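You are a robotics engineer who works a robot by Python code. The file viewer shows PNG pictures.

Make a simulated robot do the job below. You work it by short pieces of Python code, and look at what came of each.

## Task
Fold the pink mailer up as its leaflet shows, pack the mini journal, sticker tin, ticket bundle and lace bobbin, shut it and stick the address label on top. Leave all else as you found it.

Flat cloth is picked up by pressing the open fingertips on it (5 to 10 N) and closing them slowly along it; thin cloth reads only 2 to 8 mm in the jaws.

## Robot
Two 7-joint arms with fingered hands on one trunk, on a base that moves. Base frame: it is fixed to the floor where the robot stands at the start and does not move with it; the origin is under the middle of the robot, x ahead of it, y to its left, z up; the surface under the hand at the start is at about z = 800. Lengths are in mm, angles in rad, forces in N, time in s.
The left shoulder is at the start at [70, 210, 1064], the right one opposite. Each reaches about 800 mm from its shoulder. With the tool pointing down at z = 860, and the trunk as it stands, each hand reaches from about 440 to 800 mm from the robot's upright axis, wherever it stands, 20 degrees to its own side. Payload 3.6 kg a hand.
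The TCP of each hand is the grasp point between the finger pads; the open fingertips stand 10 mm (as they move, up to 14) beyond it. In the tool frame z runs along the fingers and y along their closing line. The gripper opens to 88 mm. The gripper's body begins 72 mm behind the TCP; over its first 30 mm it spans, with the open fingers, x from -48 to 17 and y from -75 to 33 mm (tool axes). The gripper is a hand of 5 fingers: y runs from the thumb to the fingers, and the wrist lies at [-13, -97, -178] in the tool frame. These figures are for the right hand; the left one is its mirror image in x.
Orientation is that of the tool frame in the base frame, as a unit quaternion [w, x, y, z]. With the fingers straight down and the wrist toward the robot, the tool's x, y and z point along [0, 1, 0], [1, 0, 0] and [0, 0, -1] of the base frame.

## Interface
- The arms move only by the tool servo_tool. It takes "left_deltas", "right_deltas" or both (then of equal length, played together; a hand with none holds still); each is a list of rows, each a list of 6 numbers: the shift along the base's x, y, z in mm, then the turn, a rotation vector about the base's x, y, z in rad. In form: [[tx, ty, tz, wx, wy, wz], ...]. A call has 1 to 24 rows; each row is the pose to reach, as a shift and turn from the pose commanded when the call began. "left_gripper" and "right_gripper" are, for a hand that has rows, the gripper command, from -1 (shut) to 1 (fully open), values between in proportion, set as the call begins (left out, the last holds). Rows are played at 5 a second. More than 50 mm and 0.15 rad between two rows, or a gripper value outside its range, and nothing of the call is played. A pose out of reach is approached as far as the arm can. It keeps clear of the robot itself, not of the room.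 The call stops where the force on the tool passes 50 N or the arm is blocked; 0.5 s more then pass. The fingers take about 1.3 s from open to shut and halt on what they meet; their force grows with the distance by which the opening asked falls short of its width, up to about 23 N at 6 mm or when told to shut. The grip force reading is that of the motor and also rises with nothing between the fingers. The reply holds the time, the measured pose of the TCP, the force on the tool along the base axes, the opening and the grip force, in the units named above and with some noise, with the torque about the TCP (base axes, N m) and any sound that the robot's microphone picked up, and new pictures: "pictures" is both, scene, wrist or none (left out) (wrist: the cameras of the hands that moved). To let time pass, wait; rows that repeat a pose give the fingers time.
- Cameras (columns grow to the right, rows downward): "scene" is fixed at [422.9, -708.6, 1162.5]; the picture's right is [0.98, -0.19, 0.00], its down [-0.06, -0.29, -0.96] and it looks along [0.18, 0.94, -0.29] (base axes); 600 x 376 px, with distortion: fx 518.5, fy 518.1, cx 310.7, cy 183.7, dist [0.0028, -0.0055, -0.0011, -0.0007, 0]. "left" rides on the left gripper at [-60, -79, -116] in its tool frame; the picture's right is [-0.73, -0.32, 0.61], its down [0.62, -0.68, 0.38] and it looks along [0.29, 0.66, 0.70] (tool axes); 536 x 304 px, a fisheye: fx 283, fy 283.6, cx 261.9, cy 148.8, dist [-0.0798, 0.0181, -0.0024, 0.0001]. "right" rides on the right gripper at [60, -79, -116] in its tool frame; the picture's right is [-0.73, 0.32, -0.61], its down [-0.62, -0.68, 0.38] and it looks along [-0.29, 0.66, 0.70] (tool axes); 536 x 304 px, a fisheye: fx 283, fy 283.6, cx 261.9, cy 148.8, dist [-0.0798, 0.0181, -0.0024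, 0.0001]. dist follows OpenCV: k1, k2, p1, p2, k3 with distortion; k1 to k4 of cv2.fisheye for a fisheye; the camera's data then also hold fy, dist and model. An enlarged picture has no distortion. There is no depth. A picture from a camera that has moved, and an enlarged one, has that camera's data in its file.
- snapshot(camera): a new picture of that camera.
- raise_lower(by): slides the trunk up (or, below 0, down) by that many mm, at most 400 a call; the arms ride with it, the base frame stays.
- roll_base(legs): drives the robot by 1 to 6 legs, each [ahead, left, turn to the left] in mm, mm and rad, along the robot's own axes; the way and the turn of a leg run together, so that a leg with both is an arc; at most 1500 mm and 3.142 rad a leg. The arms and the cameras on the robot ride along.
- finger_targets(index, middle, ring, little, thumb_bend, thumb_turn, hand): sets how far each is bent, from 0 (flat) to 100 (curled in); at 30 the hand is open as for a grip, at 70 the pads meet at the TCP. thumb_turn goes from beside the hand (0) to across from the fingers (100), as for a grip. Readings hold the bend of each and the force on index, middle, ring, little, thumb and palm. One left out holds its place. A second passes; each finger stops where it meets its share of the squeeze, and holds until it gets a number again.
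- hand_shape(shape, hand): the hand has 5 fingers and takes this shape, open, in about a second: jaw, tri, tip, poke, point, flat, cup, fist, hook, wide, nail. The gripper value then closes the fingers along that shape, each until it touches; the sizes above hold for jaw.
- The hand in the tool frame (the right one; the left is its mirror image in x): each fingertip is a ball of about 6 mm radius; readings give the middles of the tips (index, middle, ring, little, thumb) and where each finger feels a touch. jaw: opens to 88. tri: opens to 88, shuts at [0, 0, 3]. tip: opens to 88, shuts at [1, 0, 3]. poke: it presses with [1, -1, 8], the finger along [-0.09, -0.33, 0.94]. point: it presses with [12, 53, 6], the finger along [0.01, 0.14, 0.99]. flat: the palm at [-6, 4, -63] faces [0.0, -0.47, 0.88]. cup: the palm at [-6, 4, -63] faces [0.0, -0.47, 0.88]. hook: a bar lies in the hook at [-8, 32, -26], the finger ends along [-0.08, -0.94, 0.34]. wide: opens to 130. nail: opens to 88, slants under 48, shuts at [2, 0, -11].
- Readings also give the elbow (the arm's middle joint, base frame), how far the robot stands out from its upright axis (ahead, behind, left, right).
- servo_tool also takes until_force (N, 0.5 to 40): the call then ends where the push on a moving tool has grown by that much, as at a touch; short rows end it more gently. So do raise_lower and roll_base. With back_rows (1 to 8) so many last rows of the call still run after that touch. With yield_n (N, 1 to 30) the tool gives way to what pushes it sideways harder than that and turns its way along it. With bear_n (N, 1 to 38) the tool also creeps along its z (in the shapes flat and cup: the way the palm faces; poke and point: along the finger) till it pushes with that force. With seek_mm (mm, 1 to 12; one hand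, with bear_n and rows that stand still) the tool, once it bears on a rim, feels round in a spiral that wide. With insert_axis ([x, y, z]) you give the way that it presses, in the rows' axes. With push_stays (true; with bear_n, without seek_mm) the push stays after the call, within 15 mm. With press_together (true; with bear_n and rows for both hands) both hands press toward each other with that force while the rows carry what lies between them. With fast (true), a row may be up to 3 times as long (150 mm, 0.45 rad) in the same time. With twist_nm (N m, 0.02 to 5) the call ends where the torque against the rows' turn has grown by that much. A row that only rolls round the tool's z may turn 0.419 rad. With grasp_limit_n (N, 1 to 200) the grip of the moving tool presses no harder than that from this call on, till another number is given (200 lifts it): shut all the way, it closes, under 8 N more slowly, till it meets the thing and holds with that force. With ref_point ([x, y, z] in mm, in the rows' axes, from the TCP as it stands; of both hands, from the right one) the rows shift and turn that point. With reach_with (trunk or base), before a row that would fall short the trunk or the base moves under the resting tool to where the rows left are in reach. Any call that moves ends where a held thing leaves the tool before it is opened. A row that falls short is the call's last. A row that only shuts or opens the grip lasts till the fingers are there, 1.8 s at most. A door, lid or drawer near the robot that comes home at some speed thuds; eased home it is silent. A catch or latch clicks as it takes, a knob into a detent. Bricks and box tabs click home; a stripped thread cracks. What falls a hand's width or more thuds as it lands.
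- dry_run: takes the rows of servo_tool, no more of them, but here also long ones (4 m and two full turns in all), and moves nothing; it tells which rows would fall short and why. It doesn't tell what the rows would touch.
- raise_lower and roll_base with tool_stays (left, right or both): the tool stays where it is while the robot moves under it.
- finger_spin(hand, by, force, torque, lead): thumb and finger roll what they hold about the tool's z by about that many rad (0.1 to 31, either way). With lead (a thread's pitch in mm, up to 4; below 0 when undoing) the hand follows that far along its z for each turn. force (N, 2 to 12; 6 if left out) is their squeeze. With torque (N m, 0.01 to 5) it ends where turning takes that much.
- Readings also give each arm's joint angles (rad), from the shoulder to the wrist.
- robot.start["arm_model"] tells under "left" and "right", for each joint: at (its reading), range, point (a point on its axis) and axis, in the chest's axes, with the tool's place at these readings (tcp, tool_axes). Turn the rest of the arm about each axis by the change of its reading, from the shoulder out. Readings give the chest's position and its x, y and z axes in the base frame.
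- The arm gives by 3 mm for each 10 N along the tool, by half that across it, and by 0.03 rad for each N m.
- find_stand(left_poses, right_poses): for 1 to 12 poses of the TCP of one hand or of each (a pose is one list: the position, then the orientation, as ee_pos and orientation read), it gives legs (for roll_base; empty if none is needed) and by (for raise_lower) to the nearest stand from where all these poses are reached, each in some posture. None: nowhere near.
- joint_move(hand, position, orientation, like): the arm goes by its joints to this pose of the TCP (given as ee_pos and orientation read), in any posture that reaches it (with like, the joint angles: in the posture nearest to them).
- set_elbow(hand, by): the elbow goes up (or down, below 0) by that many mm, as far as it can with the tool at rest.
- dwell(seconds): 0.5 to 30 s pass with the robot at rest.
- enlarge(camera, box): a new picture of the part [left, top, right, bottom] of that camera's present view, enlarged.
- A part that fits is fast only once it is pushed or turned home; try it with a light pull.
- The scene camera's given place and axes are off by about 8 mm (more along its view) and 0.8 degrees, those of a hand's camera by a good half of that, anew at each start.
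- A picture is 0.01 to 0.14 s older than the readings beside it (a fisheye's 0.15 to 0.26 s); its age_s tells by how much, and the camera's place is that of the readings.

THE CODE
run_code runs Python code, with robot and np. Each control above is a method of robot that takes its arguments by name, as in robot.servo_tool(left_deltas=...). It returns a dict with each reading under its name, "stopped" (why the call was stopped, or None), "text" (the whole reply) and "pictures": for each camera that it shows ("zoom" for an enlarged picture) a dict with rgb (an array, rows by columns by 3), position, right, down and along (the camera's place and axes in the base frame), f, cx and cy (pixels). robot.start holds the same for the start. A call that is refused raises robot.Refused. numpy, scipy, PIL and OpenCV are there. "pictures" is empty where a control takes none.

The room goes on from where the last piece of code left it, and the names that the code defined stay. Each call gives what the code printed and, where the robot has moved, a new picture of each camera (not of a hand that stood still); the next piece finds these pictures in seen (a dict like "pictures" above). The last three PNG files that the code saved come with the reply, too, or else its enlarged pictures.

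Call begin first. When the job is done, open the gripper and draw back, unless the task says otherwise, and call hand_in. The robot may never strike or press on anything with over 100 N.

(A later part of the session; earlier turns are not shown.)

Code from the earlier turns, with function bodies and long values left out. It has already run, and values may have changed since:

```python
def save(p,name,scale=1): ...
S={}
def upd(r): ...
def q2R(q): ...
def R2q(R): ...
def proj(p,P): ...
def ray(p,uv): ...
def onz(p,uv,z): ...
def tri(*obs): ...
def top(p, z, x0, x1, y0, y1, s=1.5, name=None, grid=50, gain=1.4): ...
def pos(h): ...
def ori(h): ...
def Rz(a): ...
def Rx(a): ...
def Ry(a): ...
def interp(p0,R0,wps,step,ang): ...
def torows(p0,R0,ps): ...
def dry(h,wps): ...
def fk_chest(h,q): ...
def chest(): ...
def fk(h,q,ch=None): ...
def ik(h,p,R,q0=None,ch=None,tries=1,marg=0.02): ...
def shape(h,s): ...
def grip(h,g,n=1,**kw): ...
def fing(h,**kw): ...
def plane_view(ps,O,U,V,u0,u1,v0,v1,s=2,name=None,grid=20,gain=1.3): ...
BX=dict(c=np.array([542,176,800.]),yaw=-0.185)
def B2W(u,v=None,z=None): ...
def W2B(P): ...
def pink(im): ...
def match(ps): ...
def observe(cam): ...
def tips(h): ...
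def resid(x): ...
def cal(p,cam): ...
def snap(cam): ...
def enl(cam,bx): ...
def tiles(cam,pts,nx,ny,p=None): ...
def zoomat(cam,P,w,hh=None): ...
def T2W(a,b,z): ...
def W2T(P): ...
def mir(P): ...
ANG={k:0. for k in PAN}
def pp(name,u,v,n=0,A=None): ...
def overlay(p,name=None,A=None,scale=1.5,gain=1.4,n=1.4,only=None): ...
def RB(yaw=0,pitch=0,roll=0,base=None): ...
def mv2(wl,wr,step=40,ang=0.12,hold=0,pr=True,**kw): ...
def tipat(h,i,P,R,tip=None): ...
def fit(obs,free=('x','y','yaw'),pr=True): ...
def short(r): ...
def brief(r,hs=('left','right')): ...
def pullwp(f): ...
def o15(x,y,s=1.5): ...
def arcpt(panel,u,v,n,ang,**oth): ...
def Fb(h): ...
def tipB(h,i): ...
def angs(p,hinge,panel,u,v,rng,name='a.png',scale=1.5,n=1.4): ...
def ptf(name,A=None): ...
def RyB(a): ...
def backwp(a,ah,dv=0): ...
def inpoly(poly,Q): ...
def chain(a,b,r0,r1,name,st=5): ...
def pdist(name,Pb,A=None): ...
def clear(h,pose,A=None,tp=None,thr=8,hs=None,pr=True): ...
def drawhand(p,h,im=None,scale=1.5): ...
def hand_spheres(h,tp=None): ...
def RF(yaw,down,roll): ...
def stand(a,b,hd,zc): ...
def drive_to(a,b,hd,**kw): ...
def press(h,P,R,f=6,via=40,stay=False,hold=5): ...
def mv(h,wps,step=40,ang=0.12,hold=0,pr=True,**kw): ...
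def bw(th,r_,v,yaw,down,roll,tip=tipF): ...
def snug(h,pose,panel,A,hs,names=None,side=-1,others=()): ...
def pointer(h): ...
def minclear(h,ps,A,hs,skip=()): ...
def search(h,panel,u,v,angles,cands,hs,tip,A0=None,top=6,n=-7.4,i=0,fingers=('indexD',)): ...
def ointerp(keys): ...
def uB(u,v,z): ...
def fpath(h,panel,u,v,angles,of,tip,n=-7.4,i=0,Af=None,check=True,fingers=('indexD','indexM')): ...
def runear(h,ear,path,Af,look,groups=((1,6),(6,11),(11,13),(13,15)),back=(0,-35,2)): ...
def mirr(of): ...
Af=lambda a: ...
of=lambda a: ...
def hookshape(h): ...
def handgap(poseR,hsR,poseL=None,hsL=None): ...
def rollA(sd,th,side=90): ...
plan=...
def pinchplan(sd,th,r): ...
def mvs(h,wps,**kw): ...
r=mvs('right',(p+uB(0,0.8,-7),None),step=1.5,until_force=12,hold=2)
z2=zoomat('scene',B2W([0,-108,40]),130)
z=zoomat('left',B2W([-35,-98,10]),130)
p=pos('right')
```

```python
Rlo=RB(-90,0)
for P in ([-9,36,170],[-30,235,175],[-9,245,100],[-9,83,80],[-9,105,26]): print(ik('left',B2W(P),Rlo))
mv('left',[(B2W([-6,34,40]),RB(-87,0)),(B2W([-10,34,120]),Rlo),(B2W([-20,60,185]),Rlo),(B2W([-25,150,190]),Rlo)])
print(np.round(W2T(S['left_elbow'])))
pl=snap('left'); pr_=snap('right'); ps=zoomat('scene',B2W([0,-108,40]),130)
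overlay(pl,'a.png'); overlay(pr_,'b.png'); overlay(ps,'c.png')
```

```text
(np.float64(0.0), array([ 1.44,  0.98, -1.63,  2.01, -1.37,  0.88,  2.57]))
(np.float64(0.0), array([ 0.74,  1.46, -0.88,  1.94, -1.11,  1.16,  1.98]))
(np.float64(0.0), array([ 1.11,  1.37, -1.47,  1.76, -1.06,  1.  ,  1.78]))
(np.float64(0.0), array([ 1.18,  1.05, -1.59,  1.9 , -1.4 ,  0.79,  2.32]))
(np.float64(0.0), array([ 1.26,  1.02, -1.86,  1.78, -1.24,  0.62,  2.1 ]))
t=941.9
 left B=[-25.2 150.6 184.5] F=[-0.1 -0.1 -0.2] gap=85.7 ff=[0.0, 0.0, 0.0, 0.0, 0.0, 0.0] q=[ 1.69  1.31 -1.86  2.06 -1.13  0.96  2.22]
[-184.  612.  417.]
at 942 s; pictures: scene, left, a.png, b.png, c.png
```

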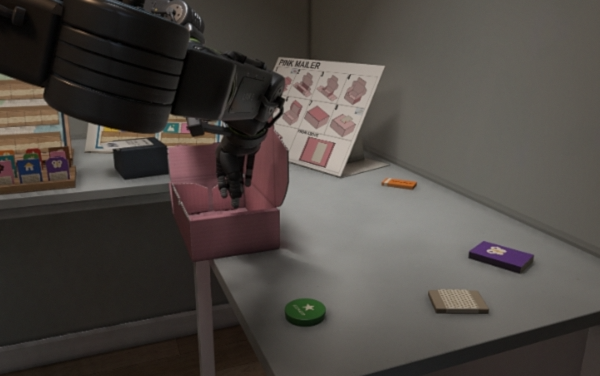

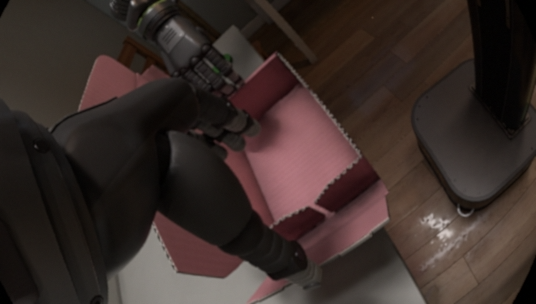

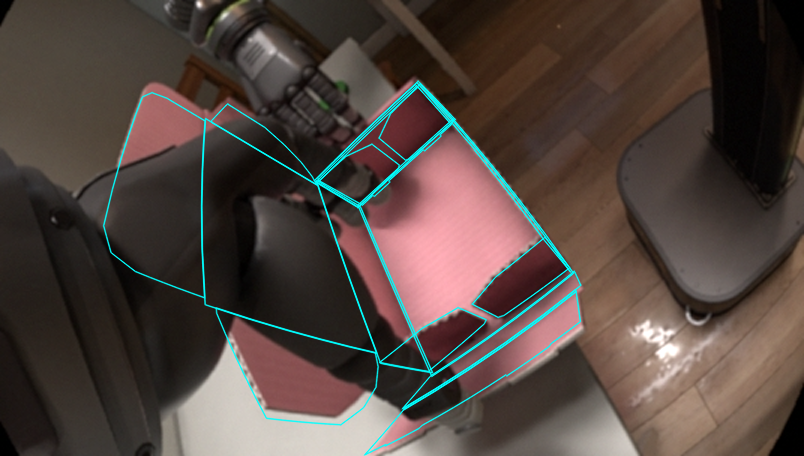

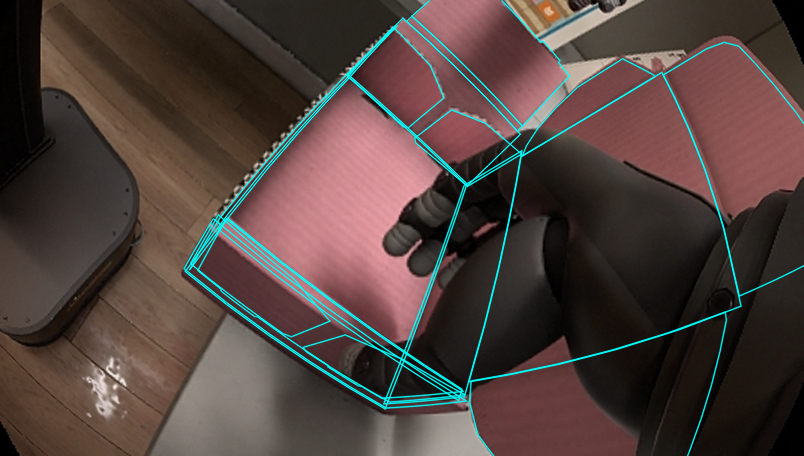

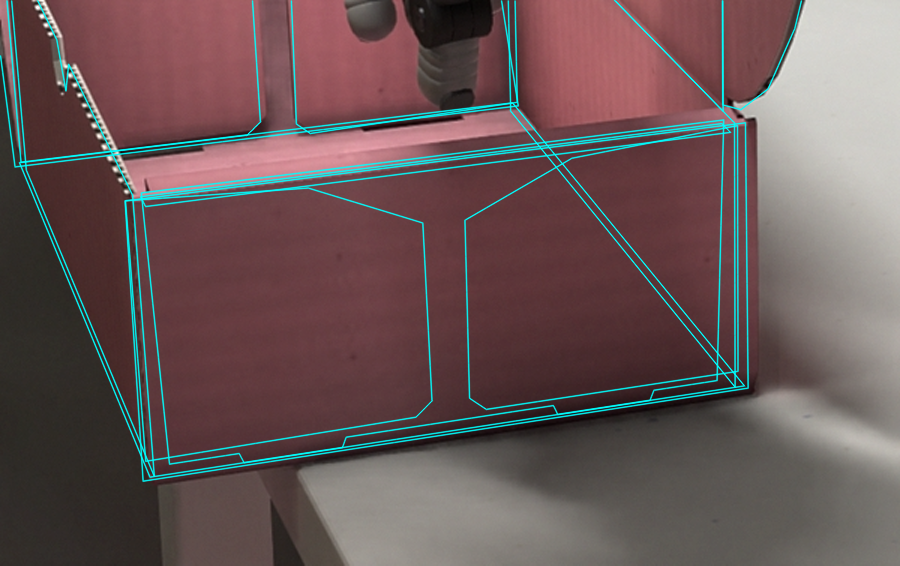

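```python
BX['c']=BX['c']+uB(1,0,0); BX['yaw']+=0.006
mv('left',(B2W([-25,240,180]),RB(-90,0)),g=0.3,pr=False)
mv('right',(B2W([-8,-80,110]),RB(88,0)),g=1,pr=False)
Ph=B2W([-8,-36,11]); Rh=RB(86,1)
clear('right',(Ph,Rh),thr=8)
hsL=hand_spheres('left'); tipL=np.array(S['left_fingertips'][1]); print(tipL)
Rlo=RB(-90,0); pathLO=[]
for sdA,th,r in plan:
    A=rollA('L',th,sdA); ps=tipat('left',1,B2W(pp('innerL',0,(183.5+r),-7.4,A)),Rlo,tipL); pathLO.append(ps)
    print(sdA,th,np.round(W2B(ps[0])),minclear('left',ps,A,hsL,[('innerL','')]),handgap((Ph,Rh),hand_spheres('right'),ps,hsL),ik('left',*ps)[0])
print(np.round(W2T(S['left_elbow'])))
```

```text
{'base/middleD': -1.3, 'base/thumbD': 0.1, 'base/indexD': 0.7, 'table/middleD': 1.5, 'table/thumbD': 2.9, 'base/ringD': 3.1, 'table/indexD': 3.5, 'innerR/thumbP': 4.0, 'innerR/thumbD': 4.2, 'innerR/thenar': 5.4, 'table/ringD': 5.9, 'fearR/thumbP': 7.0, 'fearR/thumbD': 7.2, 'stripR/thenar': 7.4}
[ 9.  34.3  2.7]
55 0 [ -9. 217.  97.] (25, '') (156, 'middleM', 'middleP') 0.0
65 0 [ -9. 200. 109.] (25, '') (145, 'middleM', 'middleP') 0.0
75 0 [ -9. 181. 117.] (25, '') (133, 'middleM', 'middleP') 0.0
85 0 [ -9. 161. 123.] (25, '') (120, 'middleM', 'palm') 0.0
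90 0 [ -9. 150. 125.] (25, '') (112, 'middleM', 'palm') 0.0
90 15 [ -9. 136. 126.] (25, '') (100, 'middleM', 'palm') 0.0
90 30 [ -9. 122. 123.] (25, '') (87, 'middleM', 'palm') 0.0
90 45 [ -9. 108. 118.] (25, '') (72, 'middleM', 'palm') 0.0
90 60 [ -9.  97. 108.] (25, '') (57, 'middleM', 'palm') 0.0
90 75 [-9. 87. 95.] (20.0, 'stripL/thumbD') (42, 'middleM', 'palm') 0.0
90 90 [-9. 82. 80.] (5.0, 'stripL/thumbD') (31, 'middleM', 'palm') 0.0
90 105 [-9. 80. 65.] (-1.5, 'sideL/thumbD') (21, 'middleM', 'middleP') 0.0
90 115 [-9. 82. 55.] (-0.3, 'sideL/thumbD') (17, 'middleM', 'middleP') 0.0
90 125 [-9. 85. 46.] (3.6, 'sideL/thumbD') (15, 'middleM', 'middleP') 0.0
[-237.  630.  411.]
at 945 s; pictures: scene, right, left
```

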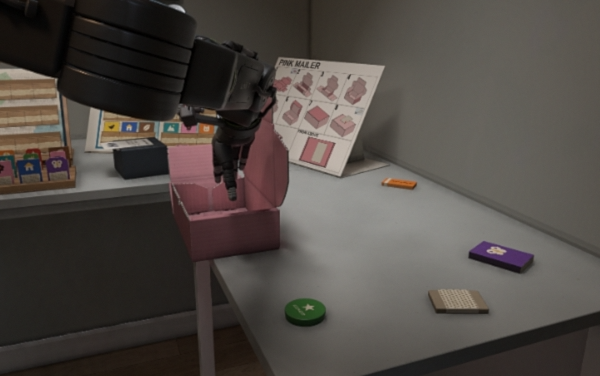

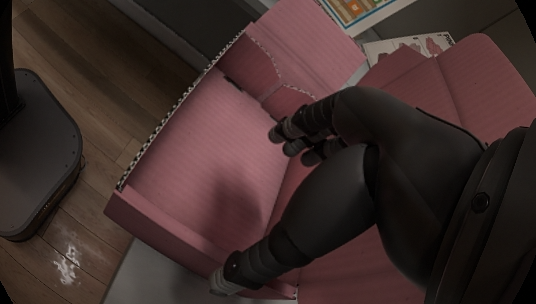

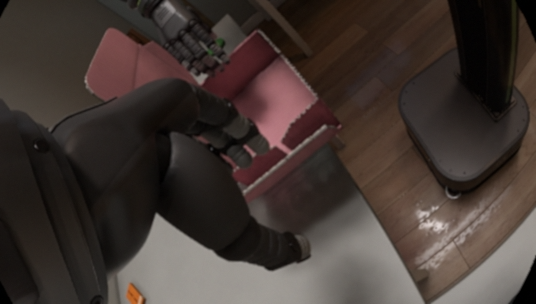

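```python
mv('right',(B2W([-8,-36,100]),Rh),pr=False)
press('right',Ph,Rh,14,via=60,stay=True)
pathLO=[(p+uB(0,1.5,0),R) for p,R in pathLO]
p0=pathLO[0][0]
mv('left',[(p0+uB(0,30,60),Rlo),(p0+uB(0,25,0),Rlo)],pr=False); print(np.round(W2T(S['left_elbow'])))
mv('left',pathLO[:8],step=12,hold=1)
mv('left',pathLO[8:11],step=10,hold=2,until_force=10)
ANG.update(rollA('L',90)); overlay(snap('left'),'b.png'); overlay(snap('right'),'c.png')
```

```text
t=952.3
 right B=[ -9.6 -34.9   9.7] F=[-0.9 -1.9 15.6] gap=85.7 ff=[0.1, 10.7, 0.1, 0.0, 4.9, 0.0] q=[ 1.11  0.4  -1.67  1.52  1.53 -0.68 -0.63]
[-201.  618.  391.]
t=958.6
 left B=[-10.3 108.4 119.7] F=[-0.   2.4  0.8] gap=55.9 ff=[0.5, 1.7, 0.0, 0.0, 0.0, 0.1] q=[ 1.51  1.13 -1.89  1.95 -1.22  0.75  2.24]
t=961.4
 left B=[-9.2 81.6 78.9] F=[-0.5 -0.5  1.5] gap=56.5 ff=[0.0, 1.4, 0.0, 0.0, 0.1, 0.0] q=[ 1.44  1.02 -1.92  1.9  -1.29  0.65  2.29]
at 962 s; pictures: scene, right, left, b.png, c.png
```

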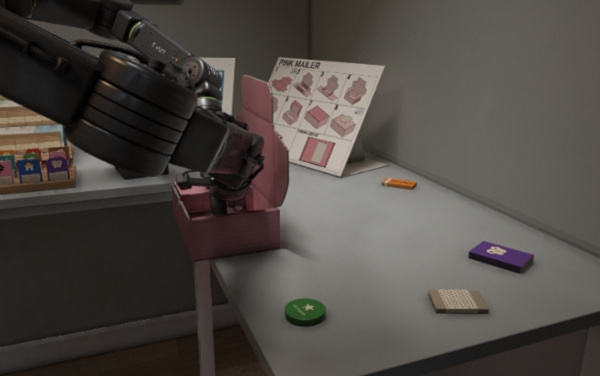

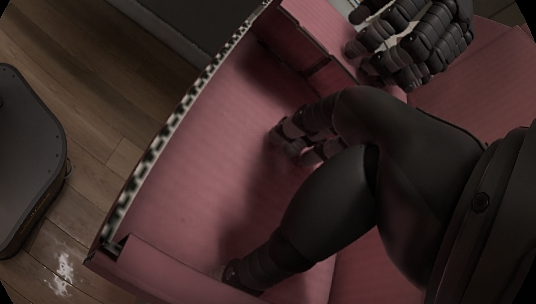

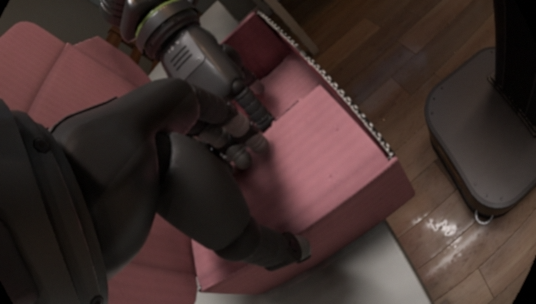

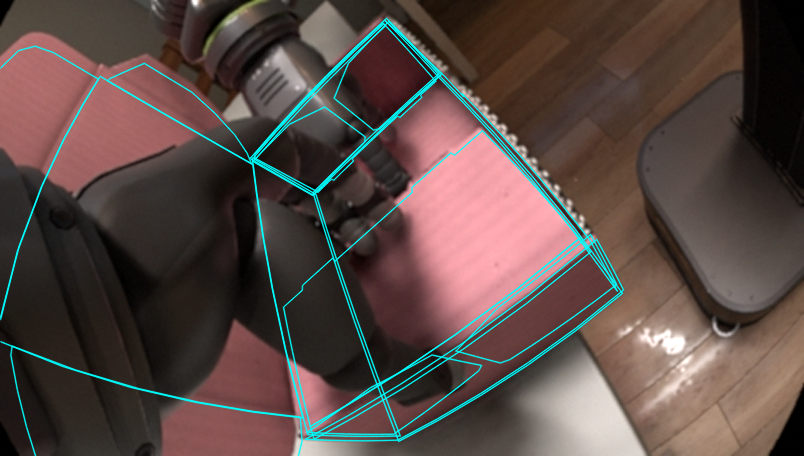

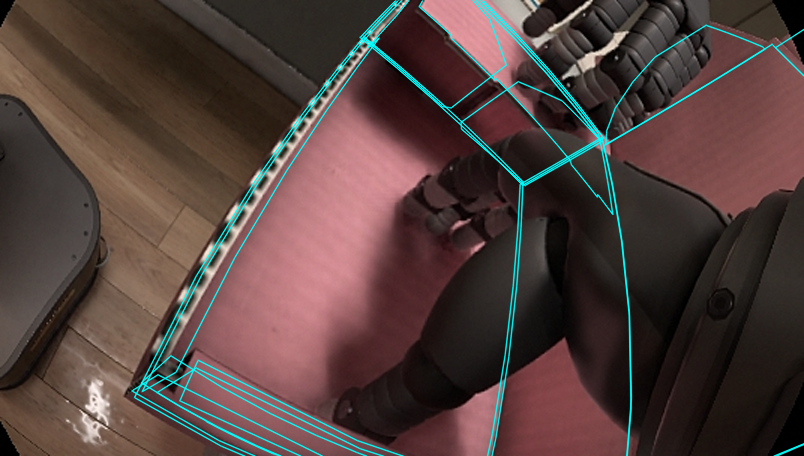

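```python
mv('left',pathLO[11:14],step=5,hold=1,until_force=10)
for th,r in[(135,56),(145,54),(155,51),(165,48)]:
    v,z,op=pinchplan('L',th,r)
    mvs('left',(B2W([-9,v,z-1]),Rlo),step=5,pr=False)
    brief(grip('left',op/44-1,2,grasp_limit_n=10),('left',))
    print([np.round(tipB('left',i),1) for i in (0,1,2,4)])
ANG.update(rollA('L',165)); z=zoomat('right',B2W([-35,88,15]),150); overlay(z,'a.png'); overlay(snap('left'),'b.png')
```

```text
t=966.3
 left B=[-7.3 87.3 46.3] F=[ 0.9 -0.9  1.1] gap=56.5 ff=[0.3, 1.6, 0.0, 0.1, 0.0, 0.1] q=[ 1.35  1.   -1.92  1.84 -1.28  0.59  2.21]
t=968.8
 left B=[-9.1 88.  37.9] F=[ 0.4 -0.1  0.8] gap=42.3 ff=[1.0, 0.8, 0.0, 0.0, 1.6, 0.0] q=[ 1.33  0.99 -1.92  1.81 -1.27  0.59  2.19]
[array([-13.4,  60. ,  35. ]), array([ 0.6, 60.2, 34.8]), array([13.7, 61.7, 37.2]), array([ -8.4, 114.6,  36.4])]
t=970.1
 left B=[-10.5  88.8  32.6] F=[-0.2  0.   1. ] gap=46.9 ff=[0.7, 0.7, 0.1, 0.0, 0.0, 0.1] q=[ 1.32  0.98 -1.92  1.8  -1.26  0.58  2.17]
  stopped in row 2 (left hand): the held thing left the tool; the commanded pose is now the measured one
t=972.4
 left B=[-8.9 92.1 30.9] F=[0.8 0.4 1.6] gap=36.7 ff=[0.8, 0.6, 0.0, 0.0, 1.6, 0.1] q=[ 1.31  0.99 -1.92  1.8  -1.26  0.58  2.16]
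[array([-13.8,  67.5,  28.6]), array([ 0.8, 66.9, 28.6]), array([14.3, 67.4, 30.7]), array([ -9.2, 116.2,  29. ])]
t=973.8
 left B=[-8.5 92.9 29.7] F=[-0.3 -2.   1. ] gap=38.5 ff=[0.7, 1.0, 0.0, 0.1, 0.0, 0.0] q=[ 1.31  0.99 -1.91  1.79 -1.25  0.58  2.15]
  stopped in row 1 (left hand): the held thing left the tool; the commanded pose is now the measured one
t=976.1
 left B=[-8.  96.6 27.7] F=[0.2 2.3 0.3] gap=29.1 ff=[1.2, 0.4, 0.0, 0.0, 4.2, 0.0] q=[ 1.3   1.   -1.91  1.79 -1.24  0.59  2.14]
[array([-12.8,  77.4,  25.4]), array([ 1.6, 77.3, 24.8]), array([15.3, 76.3, 28.2]), array([ -8.5, 115. ,  26. ])]
t=977.5
 left B=[-10.4  96.8  28.8] F=[ 1.2 -0.4  0.4] gap=31.1 ff=[0.7, 0.9, 0.0, 0.0, 0.1, 0.0] q=[ 1.31  1.   -1.92  1.8  -1.27  0.57  2.15]
  stopped in row 1 (left hand): the held thing left the tool; the commanded pose is now the measured one
t=980.0
 left B=[-7.7 98.5 27.9] F=[-0.1 -1.4  0.5] gap=23.8 ff=[4.8, 1.3, 1.8, 0.1, 6.8, 0.0] q=[ 1.29  1.   -1.9   1.79 -1.23  0.58  2.11]
[array([-13.5,  81.4,  25.2]), array([ 1. , 80.6, 25.5]), array([15.5, 80.8, 26.9]), array([ -9.2, 114.1,  25.2])]
at 981 s; pictures: scene, left, a.png, b.png
```

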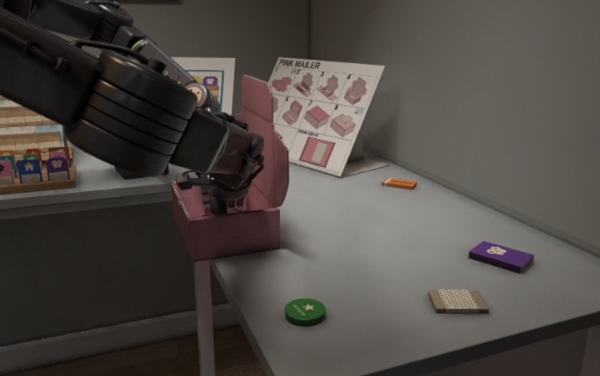

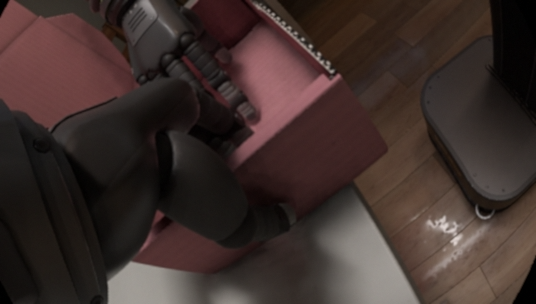

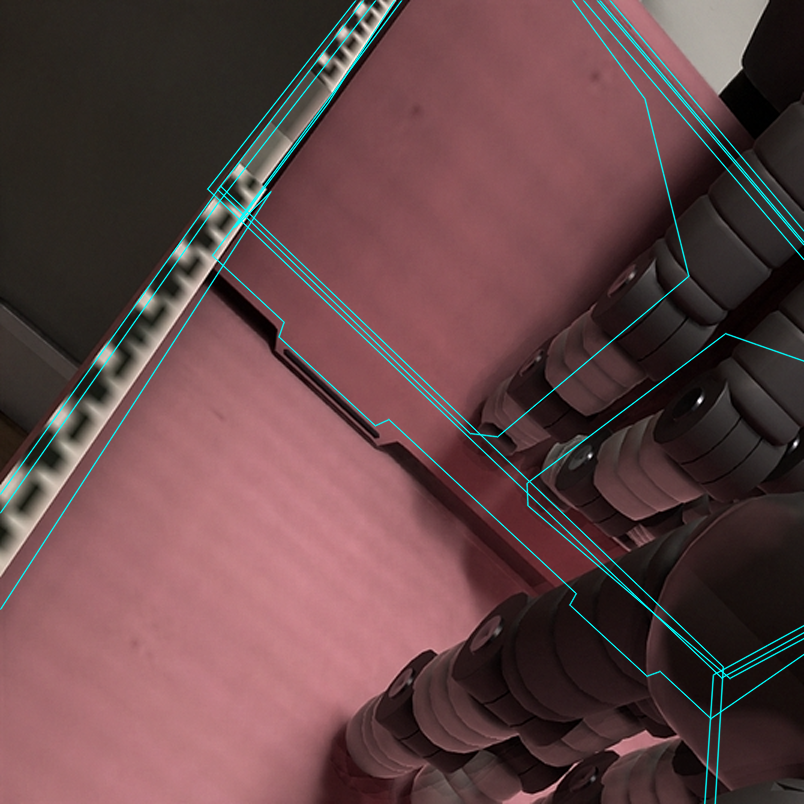

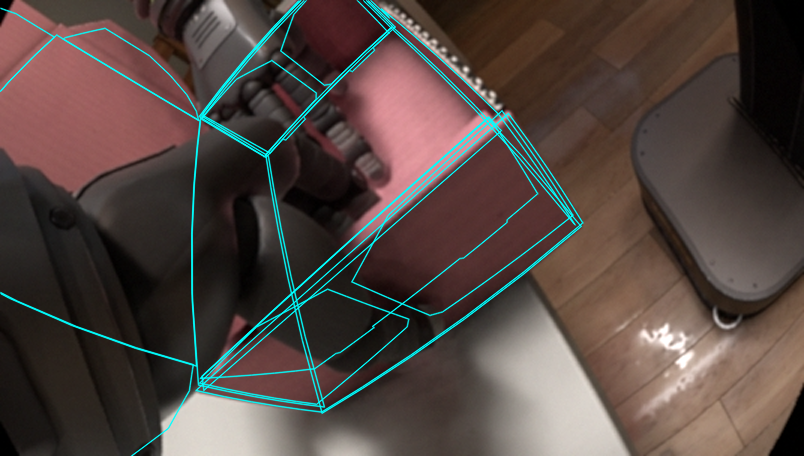

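```python
mvs('left',(B2W([-9,101,27]),Rlo),step=5,pr=False,g=-1,grasp_limit_n=200)
for i in range(8):
    brief(grip('left',-1,6),('left',)); print([np.round(tipB('left',i),1) for i in (0,1,2,4)])
    fv=(Rz(BX['yaw']).T@S['left_mean force'])[1]
    if S['left_finger_gap']<9.6: break
    if fv>3: mvs('left',(pos('left')+uB(0,1.5,0),None),pr=False)
z=zoomat('right',B2W([-35,98,10]),110); save(z,'a.png',1.5)
```

```text
t=984.8
 left B=[ -8.6 100.8  28.1] F=[2.5 0.8 2. ] gap=18.7 ff=[10.3, 5.1, 1.5, 0.9, 18.0, 0.0] q=[ 1.3   1.01 -1.91  1.79 -1.24  0.59  2.12]
[array([-12.5,  86.3,  26. ]), array([ 1.3, 85.6, 24.9]), array([14.5, 86. , 28.7]), array([ -8.6, 113.2,  27.3])]
t=986.1
 left B=[ -8.6 101.4  27.2] F=[3.5 1.2 1.7] gap=18.3 ff=[10.0, 4.8, 1.5, 0.8, 18.0, 0.0] q=[ 1.3   1.01 -1.91  1.79 -1.24  0.59  2.12]
[array([-12.5,  86.9,  25.1]), array([ 0.8, 85.8, 25.3]), array([14.5, 86.6, 27.8]), array([ -8.5, 113.8,  26.4])]
t=987.9
 left B=[ -8.8 102.6  27.6] F=[4.  3.  2.5] gap=16.6 ff=[10.1, 3.9, 0.9, 0.8, 18.1, 0.0] q=[ 1.3   1.01 -1.91  1.79 -1.24  0.59  2.12]
[array([-13.8,  89.5,  25.9]), array([ 0.4, 88.5, 25.3]), array([13.9, 88.8, 27.7]), array([-10. , 112.9,  26.4])]
t=989.2
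 left B=[ -8.7 102.9  27.5] F=[4.4 3.1 1.3] gap=16.0 ff=[10.0, 3.5, 0.7, 0.3, 17.3, 0.0] q=[ 1.3   1.01 -1.91  1.79 -1.24  0.59  2.12]
[array([-14.4,  89.8,  25.6]), array([ 0.4, 89.8, 24.9]), array([14. , 89.1, 27.6]), array([ -9.9, 113.2,  26.3])]
t=990.5
 left B=[ -8.7 102.9  27.5] F=[3.6 3.8 1.8] gap=16.0 ff=[9.6, 3.0, 0.6, 0.2, 16.8, 0.0] q=[ 1.3   1.01 -1.91  1.79 -1.24  0.59  2.12]
[array([-14.6,  91.5,  25.2]), array([ 0.4, 89.8, 24.9]), array([14. , 89.1, 27.6]), array([ -9.9, 113.2,  26.3])]
t=992.7
 left B=[ -9.2 106.3  26.5] F=[2.4 5.3 1. ] gap=9.8 ff=[10.2, 3.8, 0.4, 0.8, 20.0, 0.0] q=[ 1.3   1.01 -1.91  1.78 -1.24  0.59  2.11]
[array([-12.8,  97.1,  24.9]), array([-0.1, 95.6, 24.6]), array([13.2, 94.8, 27.3]), array([-10.4, 113. ,  26. ])]
t=995.4
 left B=[ -9.4 106.6  26.8] F=[3.1 2.  1.6] gap=8.1 ff=[11.9, 3.1, 1.9, 0.5, 19.4, 0.1] q=[ 1.3   1.02 -1.91  1.78 -1.24  0.6   2.1 ]
[array([-16.4,  98.3,  24.2]), array([-0. , 96.4, 23.9]), array([14. , 96.7, 27.5]), array([-10.5, 113.3,  26.3])]
at 996 s; pictures: scene, left, a.png
```

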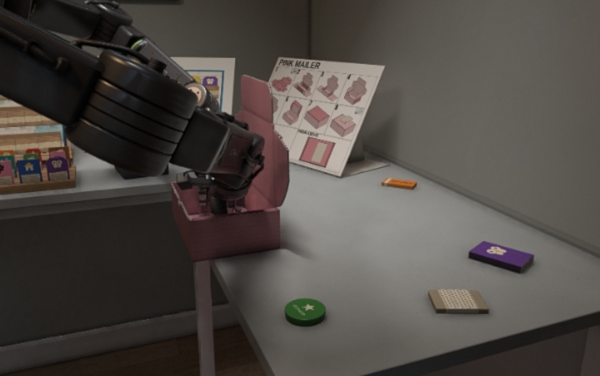

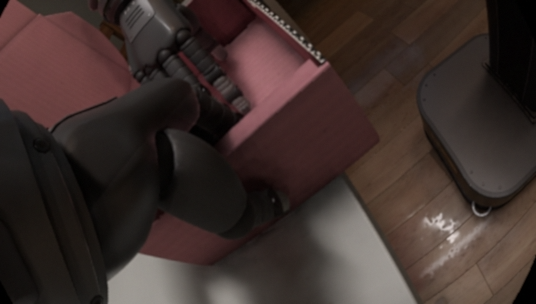

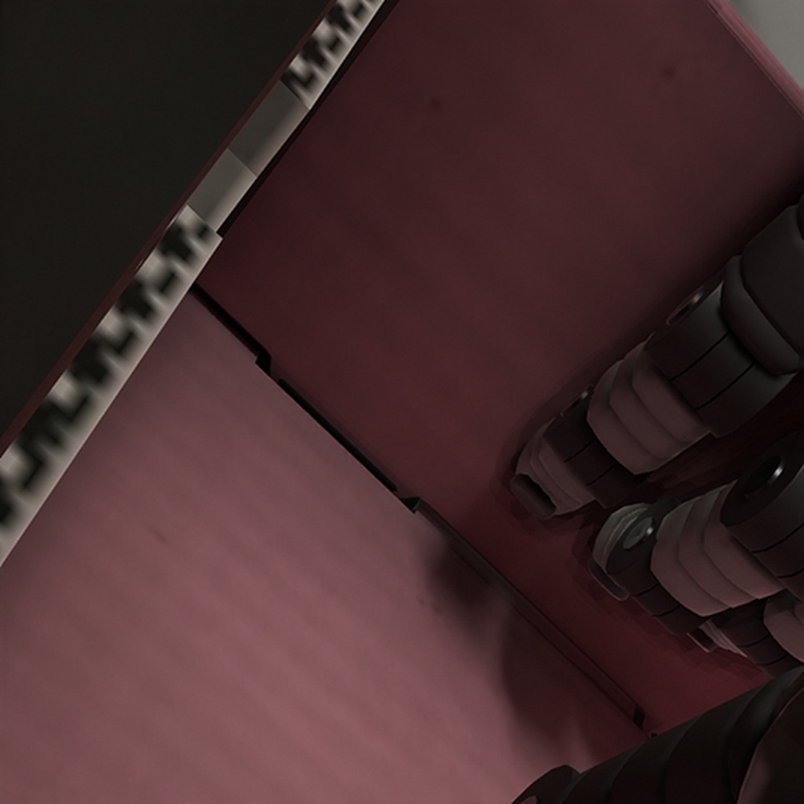

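```python
p=pos('left')
r=mvs('left',(p+uB(0.5,0,-8),None),step=1.5,until_force=13,hold=2)
brief(grip('left',-1,4,grasp_limit_n=8),('left',))
z=zoomat('right',B2W([-35,98,10]),110); save(z,'a.png',1.5)
brief(grip('left',-0.1,4,grasp_limit_n=200),('left',))
z=zoomat('right',B2W([-35,98,10]),110); save(z,'b.png',1.5)
```

```text
t=999.4
 left B=[ -8.1 104.7  27.3] F=[1.6 4.6 4.6] gap=8.0 ff=[8.6, 2.8, 1.8, 2.3, 19.5, 0.0] q=[ 1.29  1.01 -1.9   1.78 -1.24  0.6   2.1 ]
  heard: click, click | stopped in row 6 (left hand): the force on the tool changed by as much as was asked; the commanded pose now lies on the row's line, as far along as the tool got
t=1000.9
 left B=[ -9.3 105.4  26.6] F=[0.7 0.7 4.2] gap=9.6 ff=[2.6, 0.1, 0.0, 1.1, 5.6, 0.0] q=[ 1.29  1.01 -1.9   1.78 -1.24  0.59  2.1 ]
  heard: click, click, click, click
t=1003.8
 left B=[ -9.  105.2  26.8] F=[-0.4  0.3  0.9] gap=39.6 ff=[0.1, 0.0, 0.2, 0.0, 0.0, 0.0] q=[ 1.29  1.01 -1.9   1.78 -1.24  0.6   2.1 ]
at 1004 s; pictures: scene, left, a.png, b.png
```

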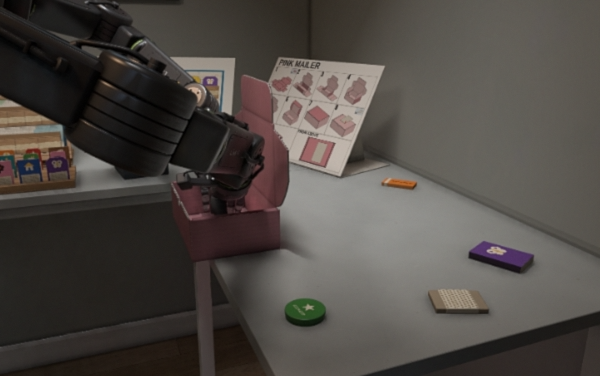

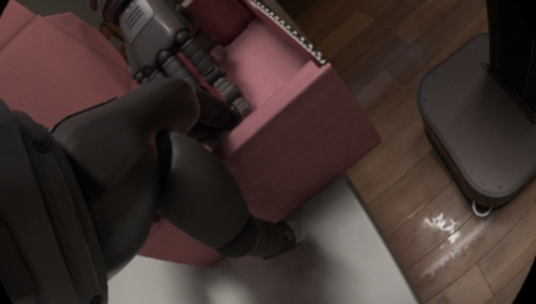

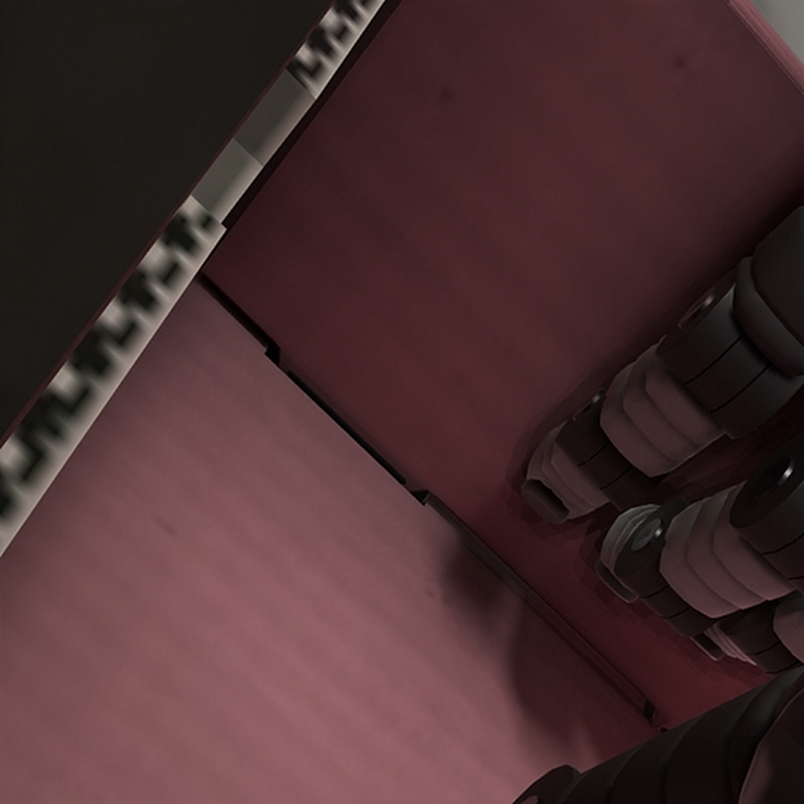

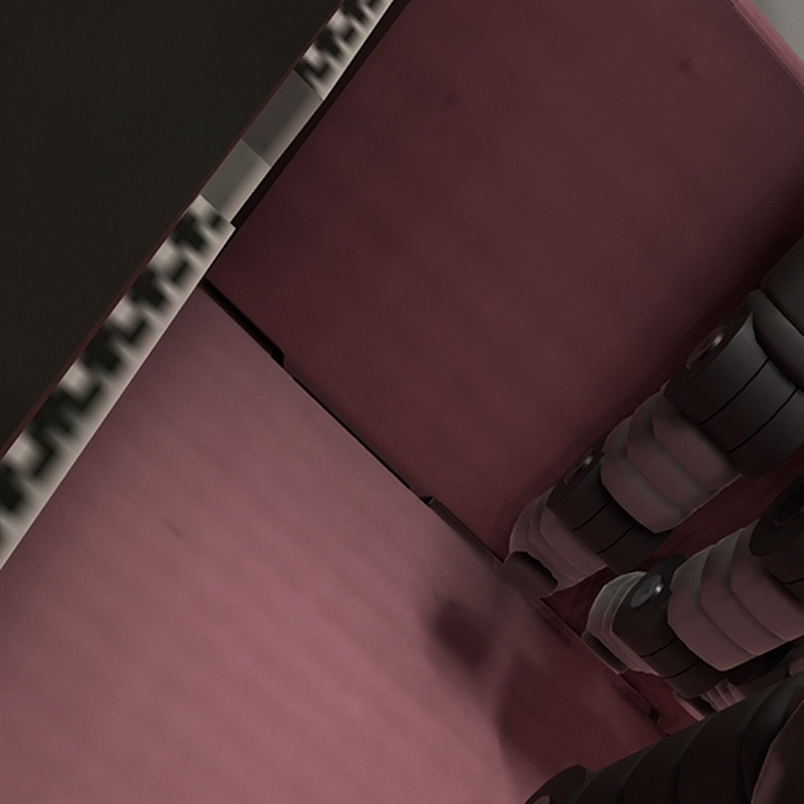

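```python
ANG.update(rollA('L',180)); ANG['bearL']=90; ANG['fearL']=90
mvs('left',(B2W([-9,105.2,42]),None),pr=False)
mv('right',[(B2W([-9,-36,30]),RB(88,0)),(B2W([-9,-40,95]),RB(90,0))],pr=False)
mv('right',[(B2W([-9,-105.2,95]),RB(90,0))],g=-0.1,pr=False)
mv('right',[(B2W([-9,-105.2,42]),RB(90,0))],step=15,until_force=5)
r=upd(robot.servo_tool(left_deltas=[[0]*6]*4,right_deltas=[[0]*6]*4,left_gripper=-1,right_gripper=-1,grasp_limit_n=6)); brief(r)
d=uB(50,0,0)
r=mv2((pos('left')+d,None),(pos('right')+d,None),step=6,until_force=12)
BX['c']=BX['c']+d
overlay(snap('scene'),'a.png')
```

```text
t=1011.8
 right B=[ -10.1 -107.1   42. ] F=[ 0.1 -0.4 -0.2] gap=38.6 ff=[0.1, 0.0, 0.0, 0.1, 0.0, 0.0] q=[ 1.15  0.59 -1.62  1.63  1.66 -0.82 -0.82]
t=1014.4
 left B=[ -8.8 103.3  42.3] F=[ 0.2 -4.9  0.2] gap=5.6 ff=[5.0, 1.2, 1.5, 1.8, 5.2, 0.0] q=[ 1.32  1.03 -1.9   1.82 -1.25  0.62  2.14]
 right B=[ -11.2 -106.9   42.9] F=[-0.5  4.1  0.3] gap=4.8 ff=[3.2, 2.6, 2.1, 2.0, 5.9, 0.0] q=[ 1.15  0.59 -1.62  1.63  1.66 -0.82 -0.82]
t=1017.0
 left B=[ 41.1 103.5  41.1] F=[-0.6 -2.9  0.9] gap=5.6 ff=[4.7, 1.2, 1.5, 1.5, 5.6, 0.0] q=[ 1.3   0.94 -1.82  1.61 -1.12  0.71  2.  ]
 right B=[  37.5 -105.1   42.6] F=[-0.1  3.1 -0.4] gap=3.3 ff=[3.0, 3.0, 1.7, 1.0, 5.5, 0.0] q=[ 1.15  0.48 -1.55  1.4   1.76 -0.9  -0.98]
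at 1017 s; pictures: scene, right, left, a.png
```

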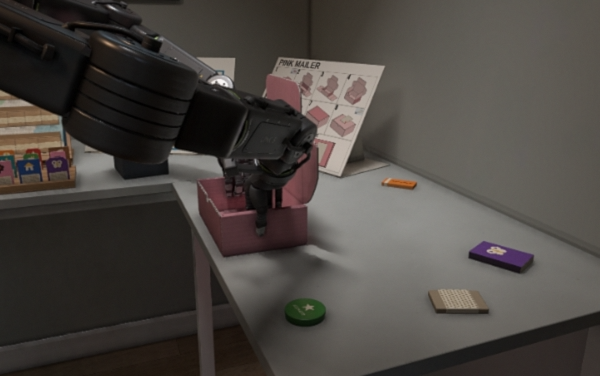

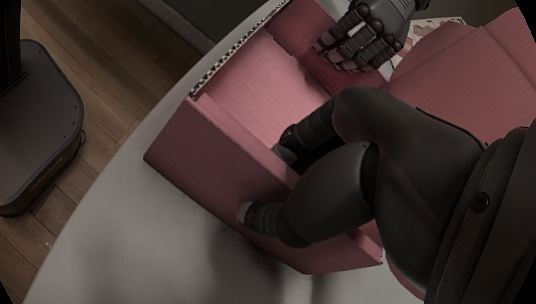

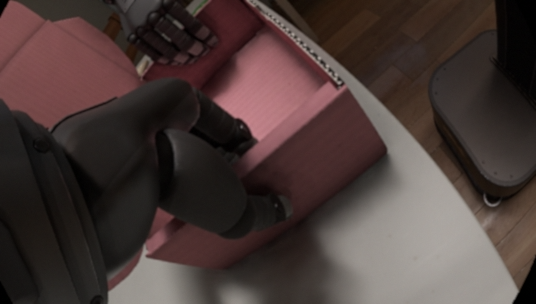

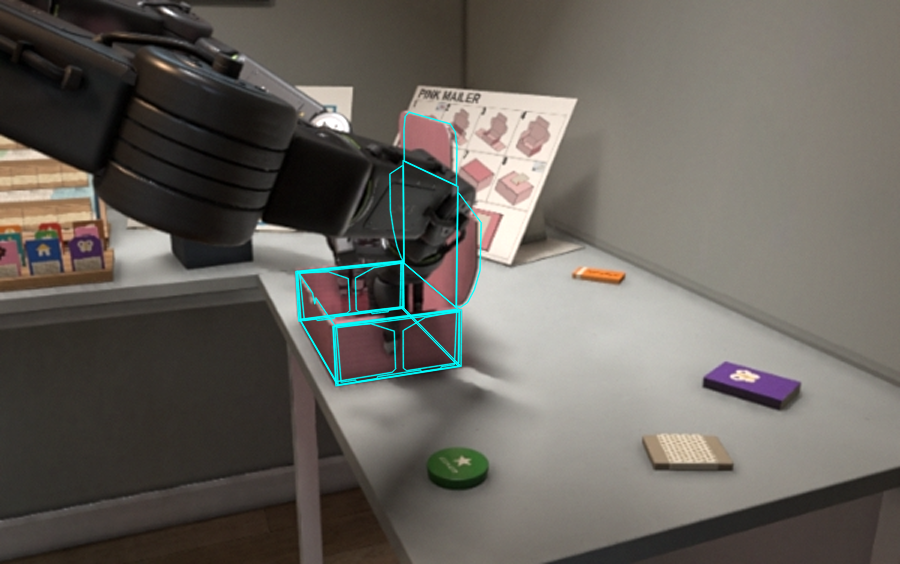

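```python
r=upd(robot.servo_tool(left_deltas=[[0]*6]*3,right_deltas=[[0]*6]*3,left_gripper=-0.1,right_gripper=-0.1,grasp_limit_n=200)); brief(r)
mv2((B2W([-9,105,100]),RB(-90,0)),(B2W([-9,-105,100]),RB(90,0)),step=20,pr=False)
for h,sg in(('left',1),('right',-1)):
    P,R=tipat(h,1,B2W([0,sg*103.5,77.5]),RB(-90*sg,0))
    press(h,P,R,9,via=20,hold=4); print(np.round(tipB(h,1),1))
    mv(h,(P+[0,0,50],R),pr=False)
overlay(snap('left'),'a.png'); overlay(snap('right'),'b.png')
```

```text
t=1019.8
 left B=[-10.4 105.5  40.9] F=[ 0.   0.1 -0.4] gap=38.9 ff=[0.0, 0.0, 0.0, 0.0, 0.1, 0.0] q=[ 1.3   0.94 -1.82  1.62 -1.12  0.71  2.  ]
 right B=[ -11.5 -107.9   41.6] F=[ 0.2 -0.5  0.3] gap=38.5 ff=[0.0, 0.1, 0.0, 0.0, 0.1, 0.0] q=[ 1.15  0.48 -1.55  1.39  1.76 -0.9  -0.98]
t=1024.7
 left B=[-10.9 129.2  82.2] F=[0.1 0.7 9.6] gap=38.5 ff=[9.6, 0.1, 0.0, 0.0, 0.0, 0.1] q=[ 1.36  1.04 -1.79  1.68 -1.1   0.79  2.  ]
[ -1.7 103.9  77.7]
t=1028.9
 right B=[ -10.6 -128.8   82. ] F=[2.  1.8 9.6] gap=39.3 ff=[0.5, 9.1, 0.0, 0.1, 0.0, 0.0] q=[ 1.19  0.56 -1.51  1.47  1.8  -0.96 -0.97]
[  -2.2 -103.5   79.4]
at 1030 s; pictures: scene, right, left, a.png, b.png
```

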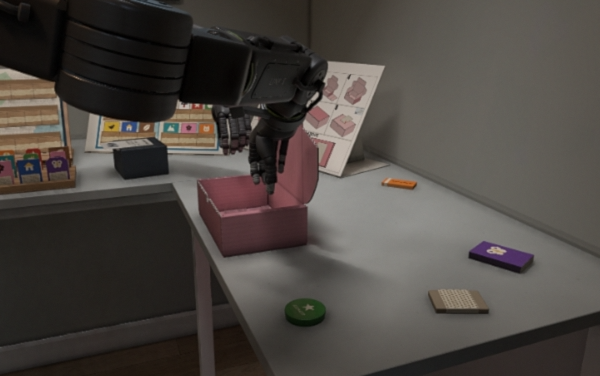

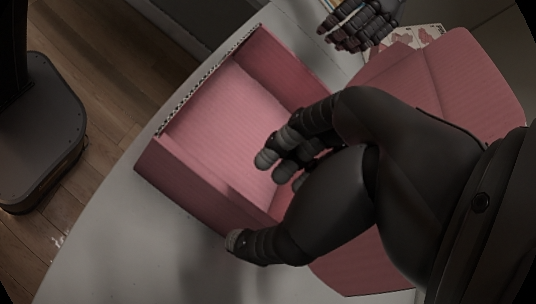

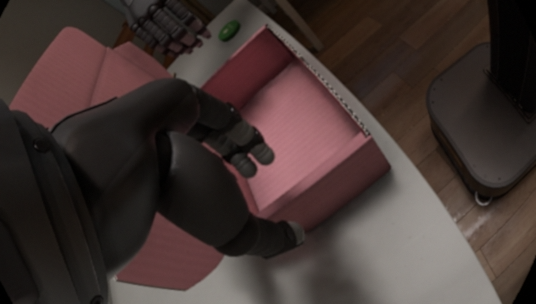

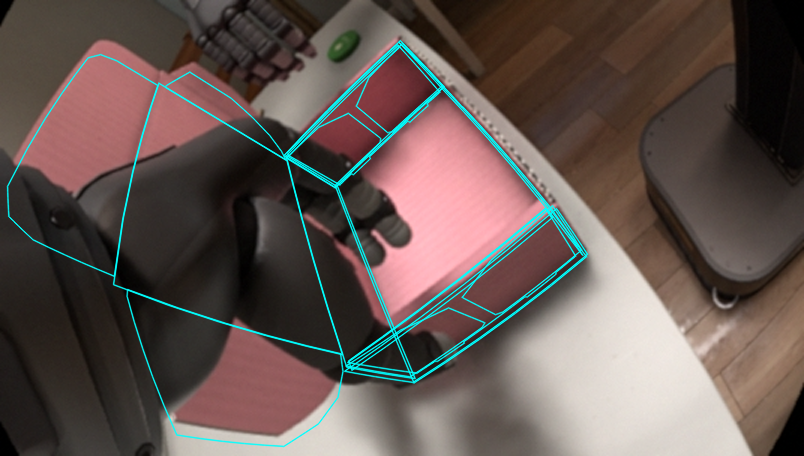

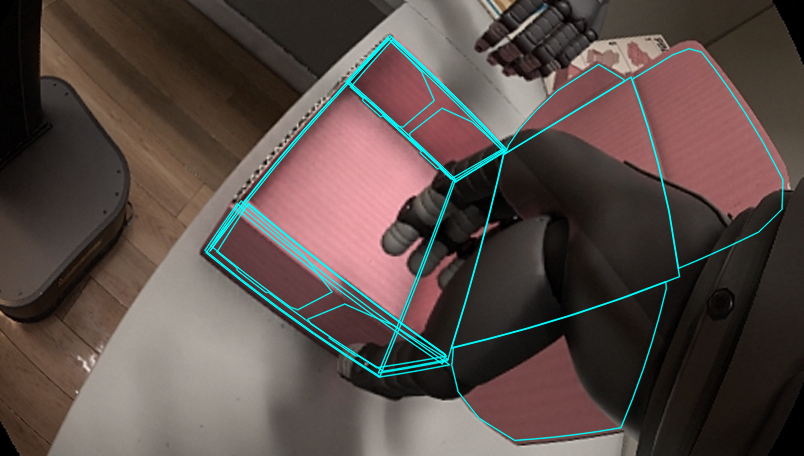

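```python
mv2((B2W([-120,170,200]),RB(-80,0)),(B2W([-120,-190,260]),RB(70,0)),pr=True)
z=enl('scene',[255,50,395,185]); save(z,'a.png',1.6)
save(snap('left'),'b.png',2); save(snap('right'),'c.png',2)
print(S['stands out'])
```

```text
t=1032.1
 left B=[-119.7  168.5  198.9] F=[-1.1  0.7 -0.3] gap=39.1 ff=[0.0, 0.0, 0.1, 0.0, 0.0, 0.0] q=[ 1.58  1.53 -1.72  2.28 -1.27  0.93  2.46]
 right B=[-120.5 -190.5  258.1] F=[ 0.5  0.  -0.2] gap=39.3 ff=[0.0, 0.0, 0.0, 0.1, 0.1, 0.0] q=[ 1.49  1.07 -1.4   2.23  1.72 -1.04 -0.19]
[453.0, 267.0, 582.0, 530.0]
at 1032 s; pictures: scene, right, left, a.png, b.png, c.png
```

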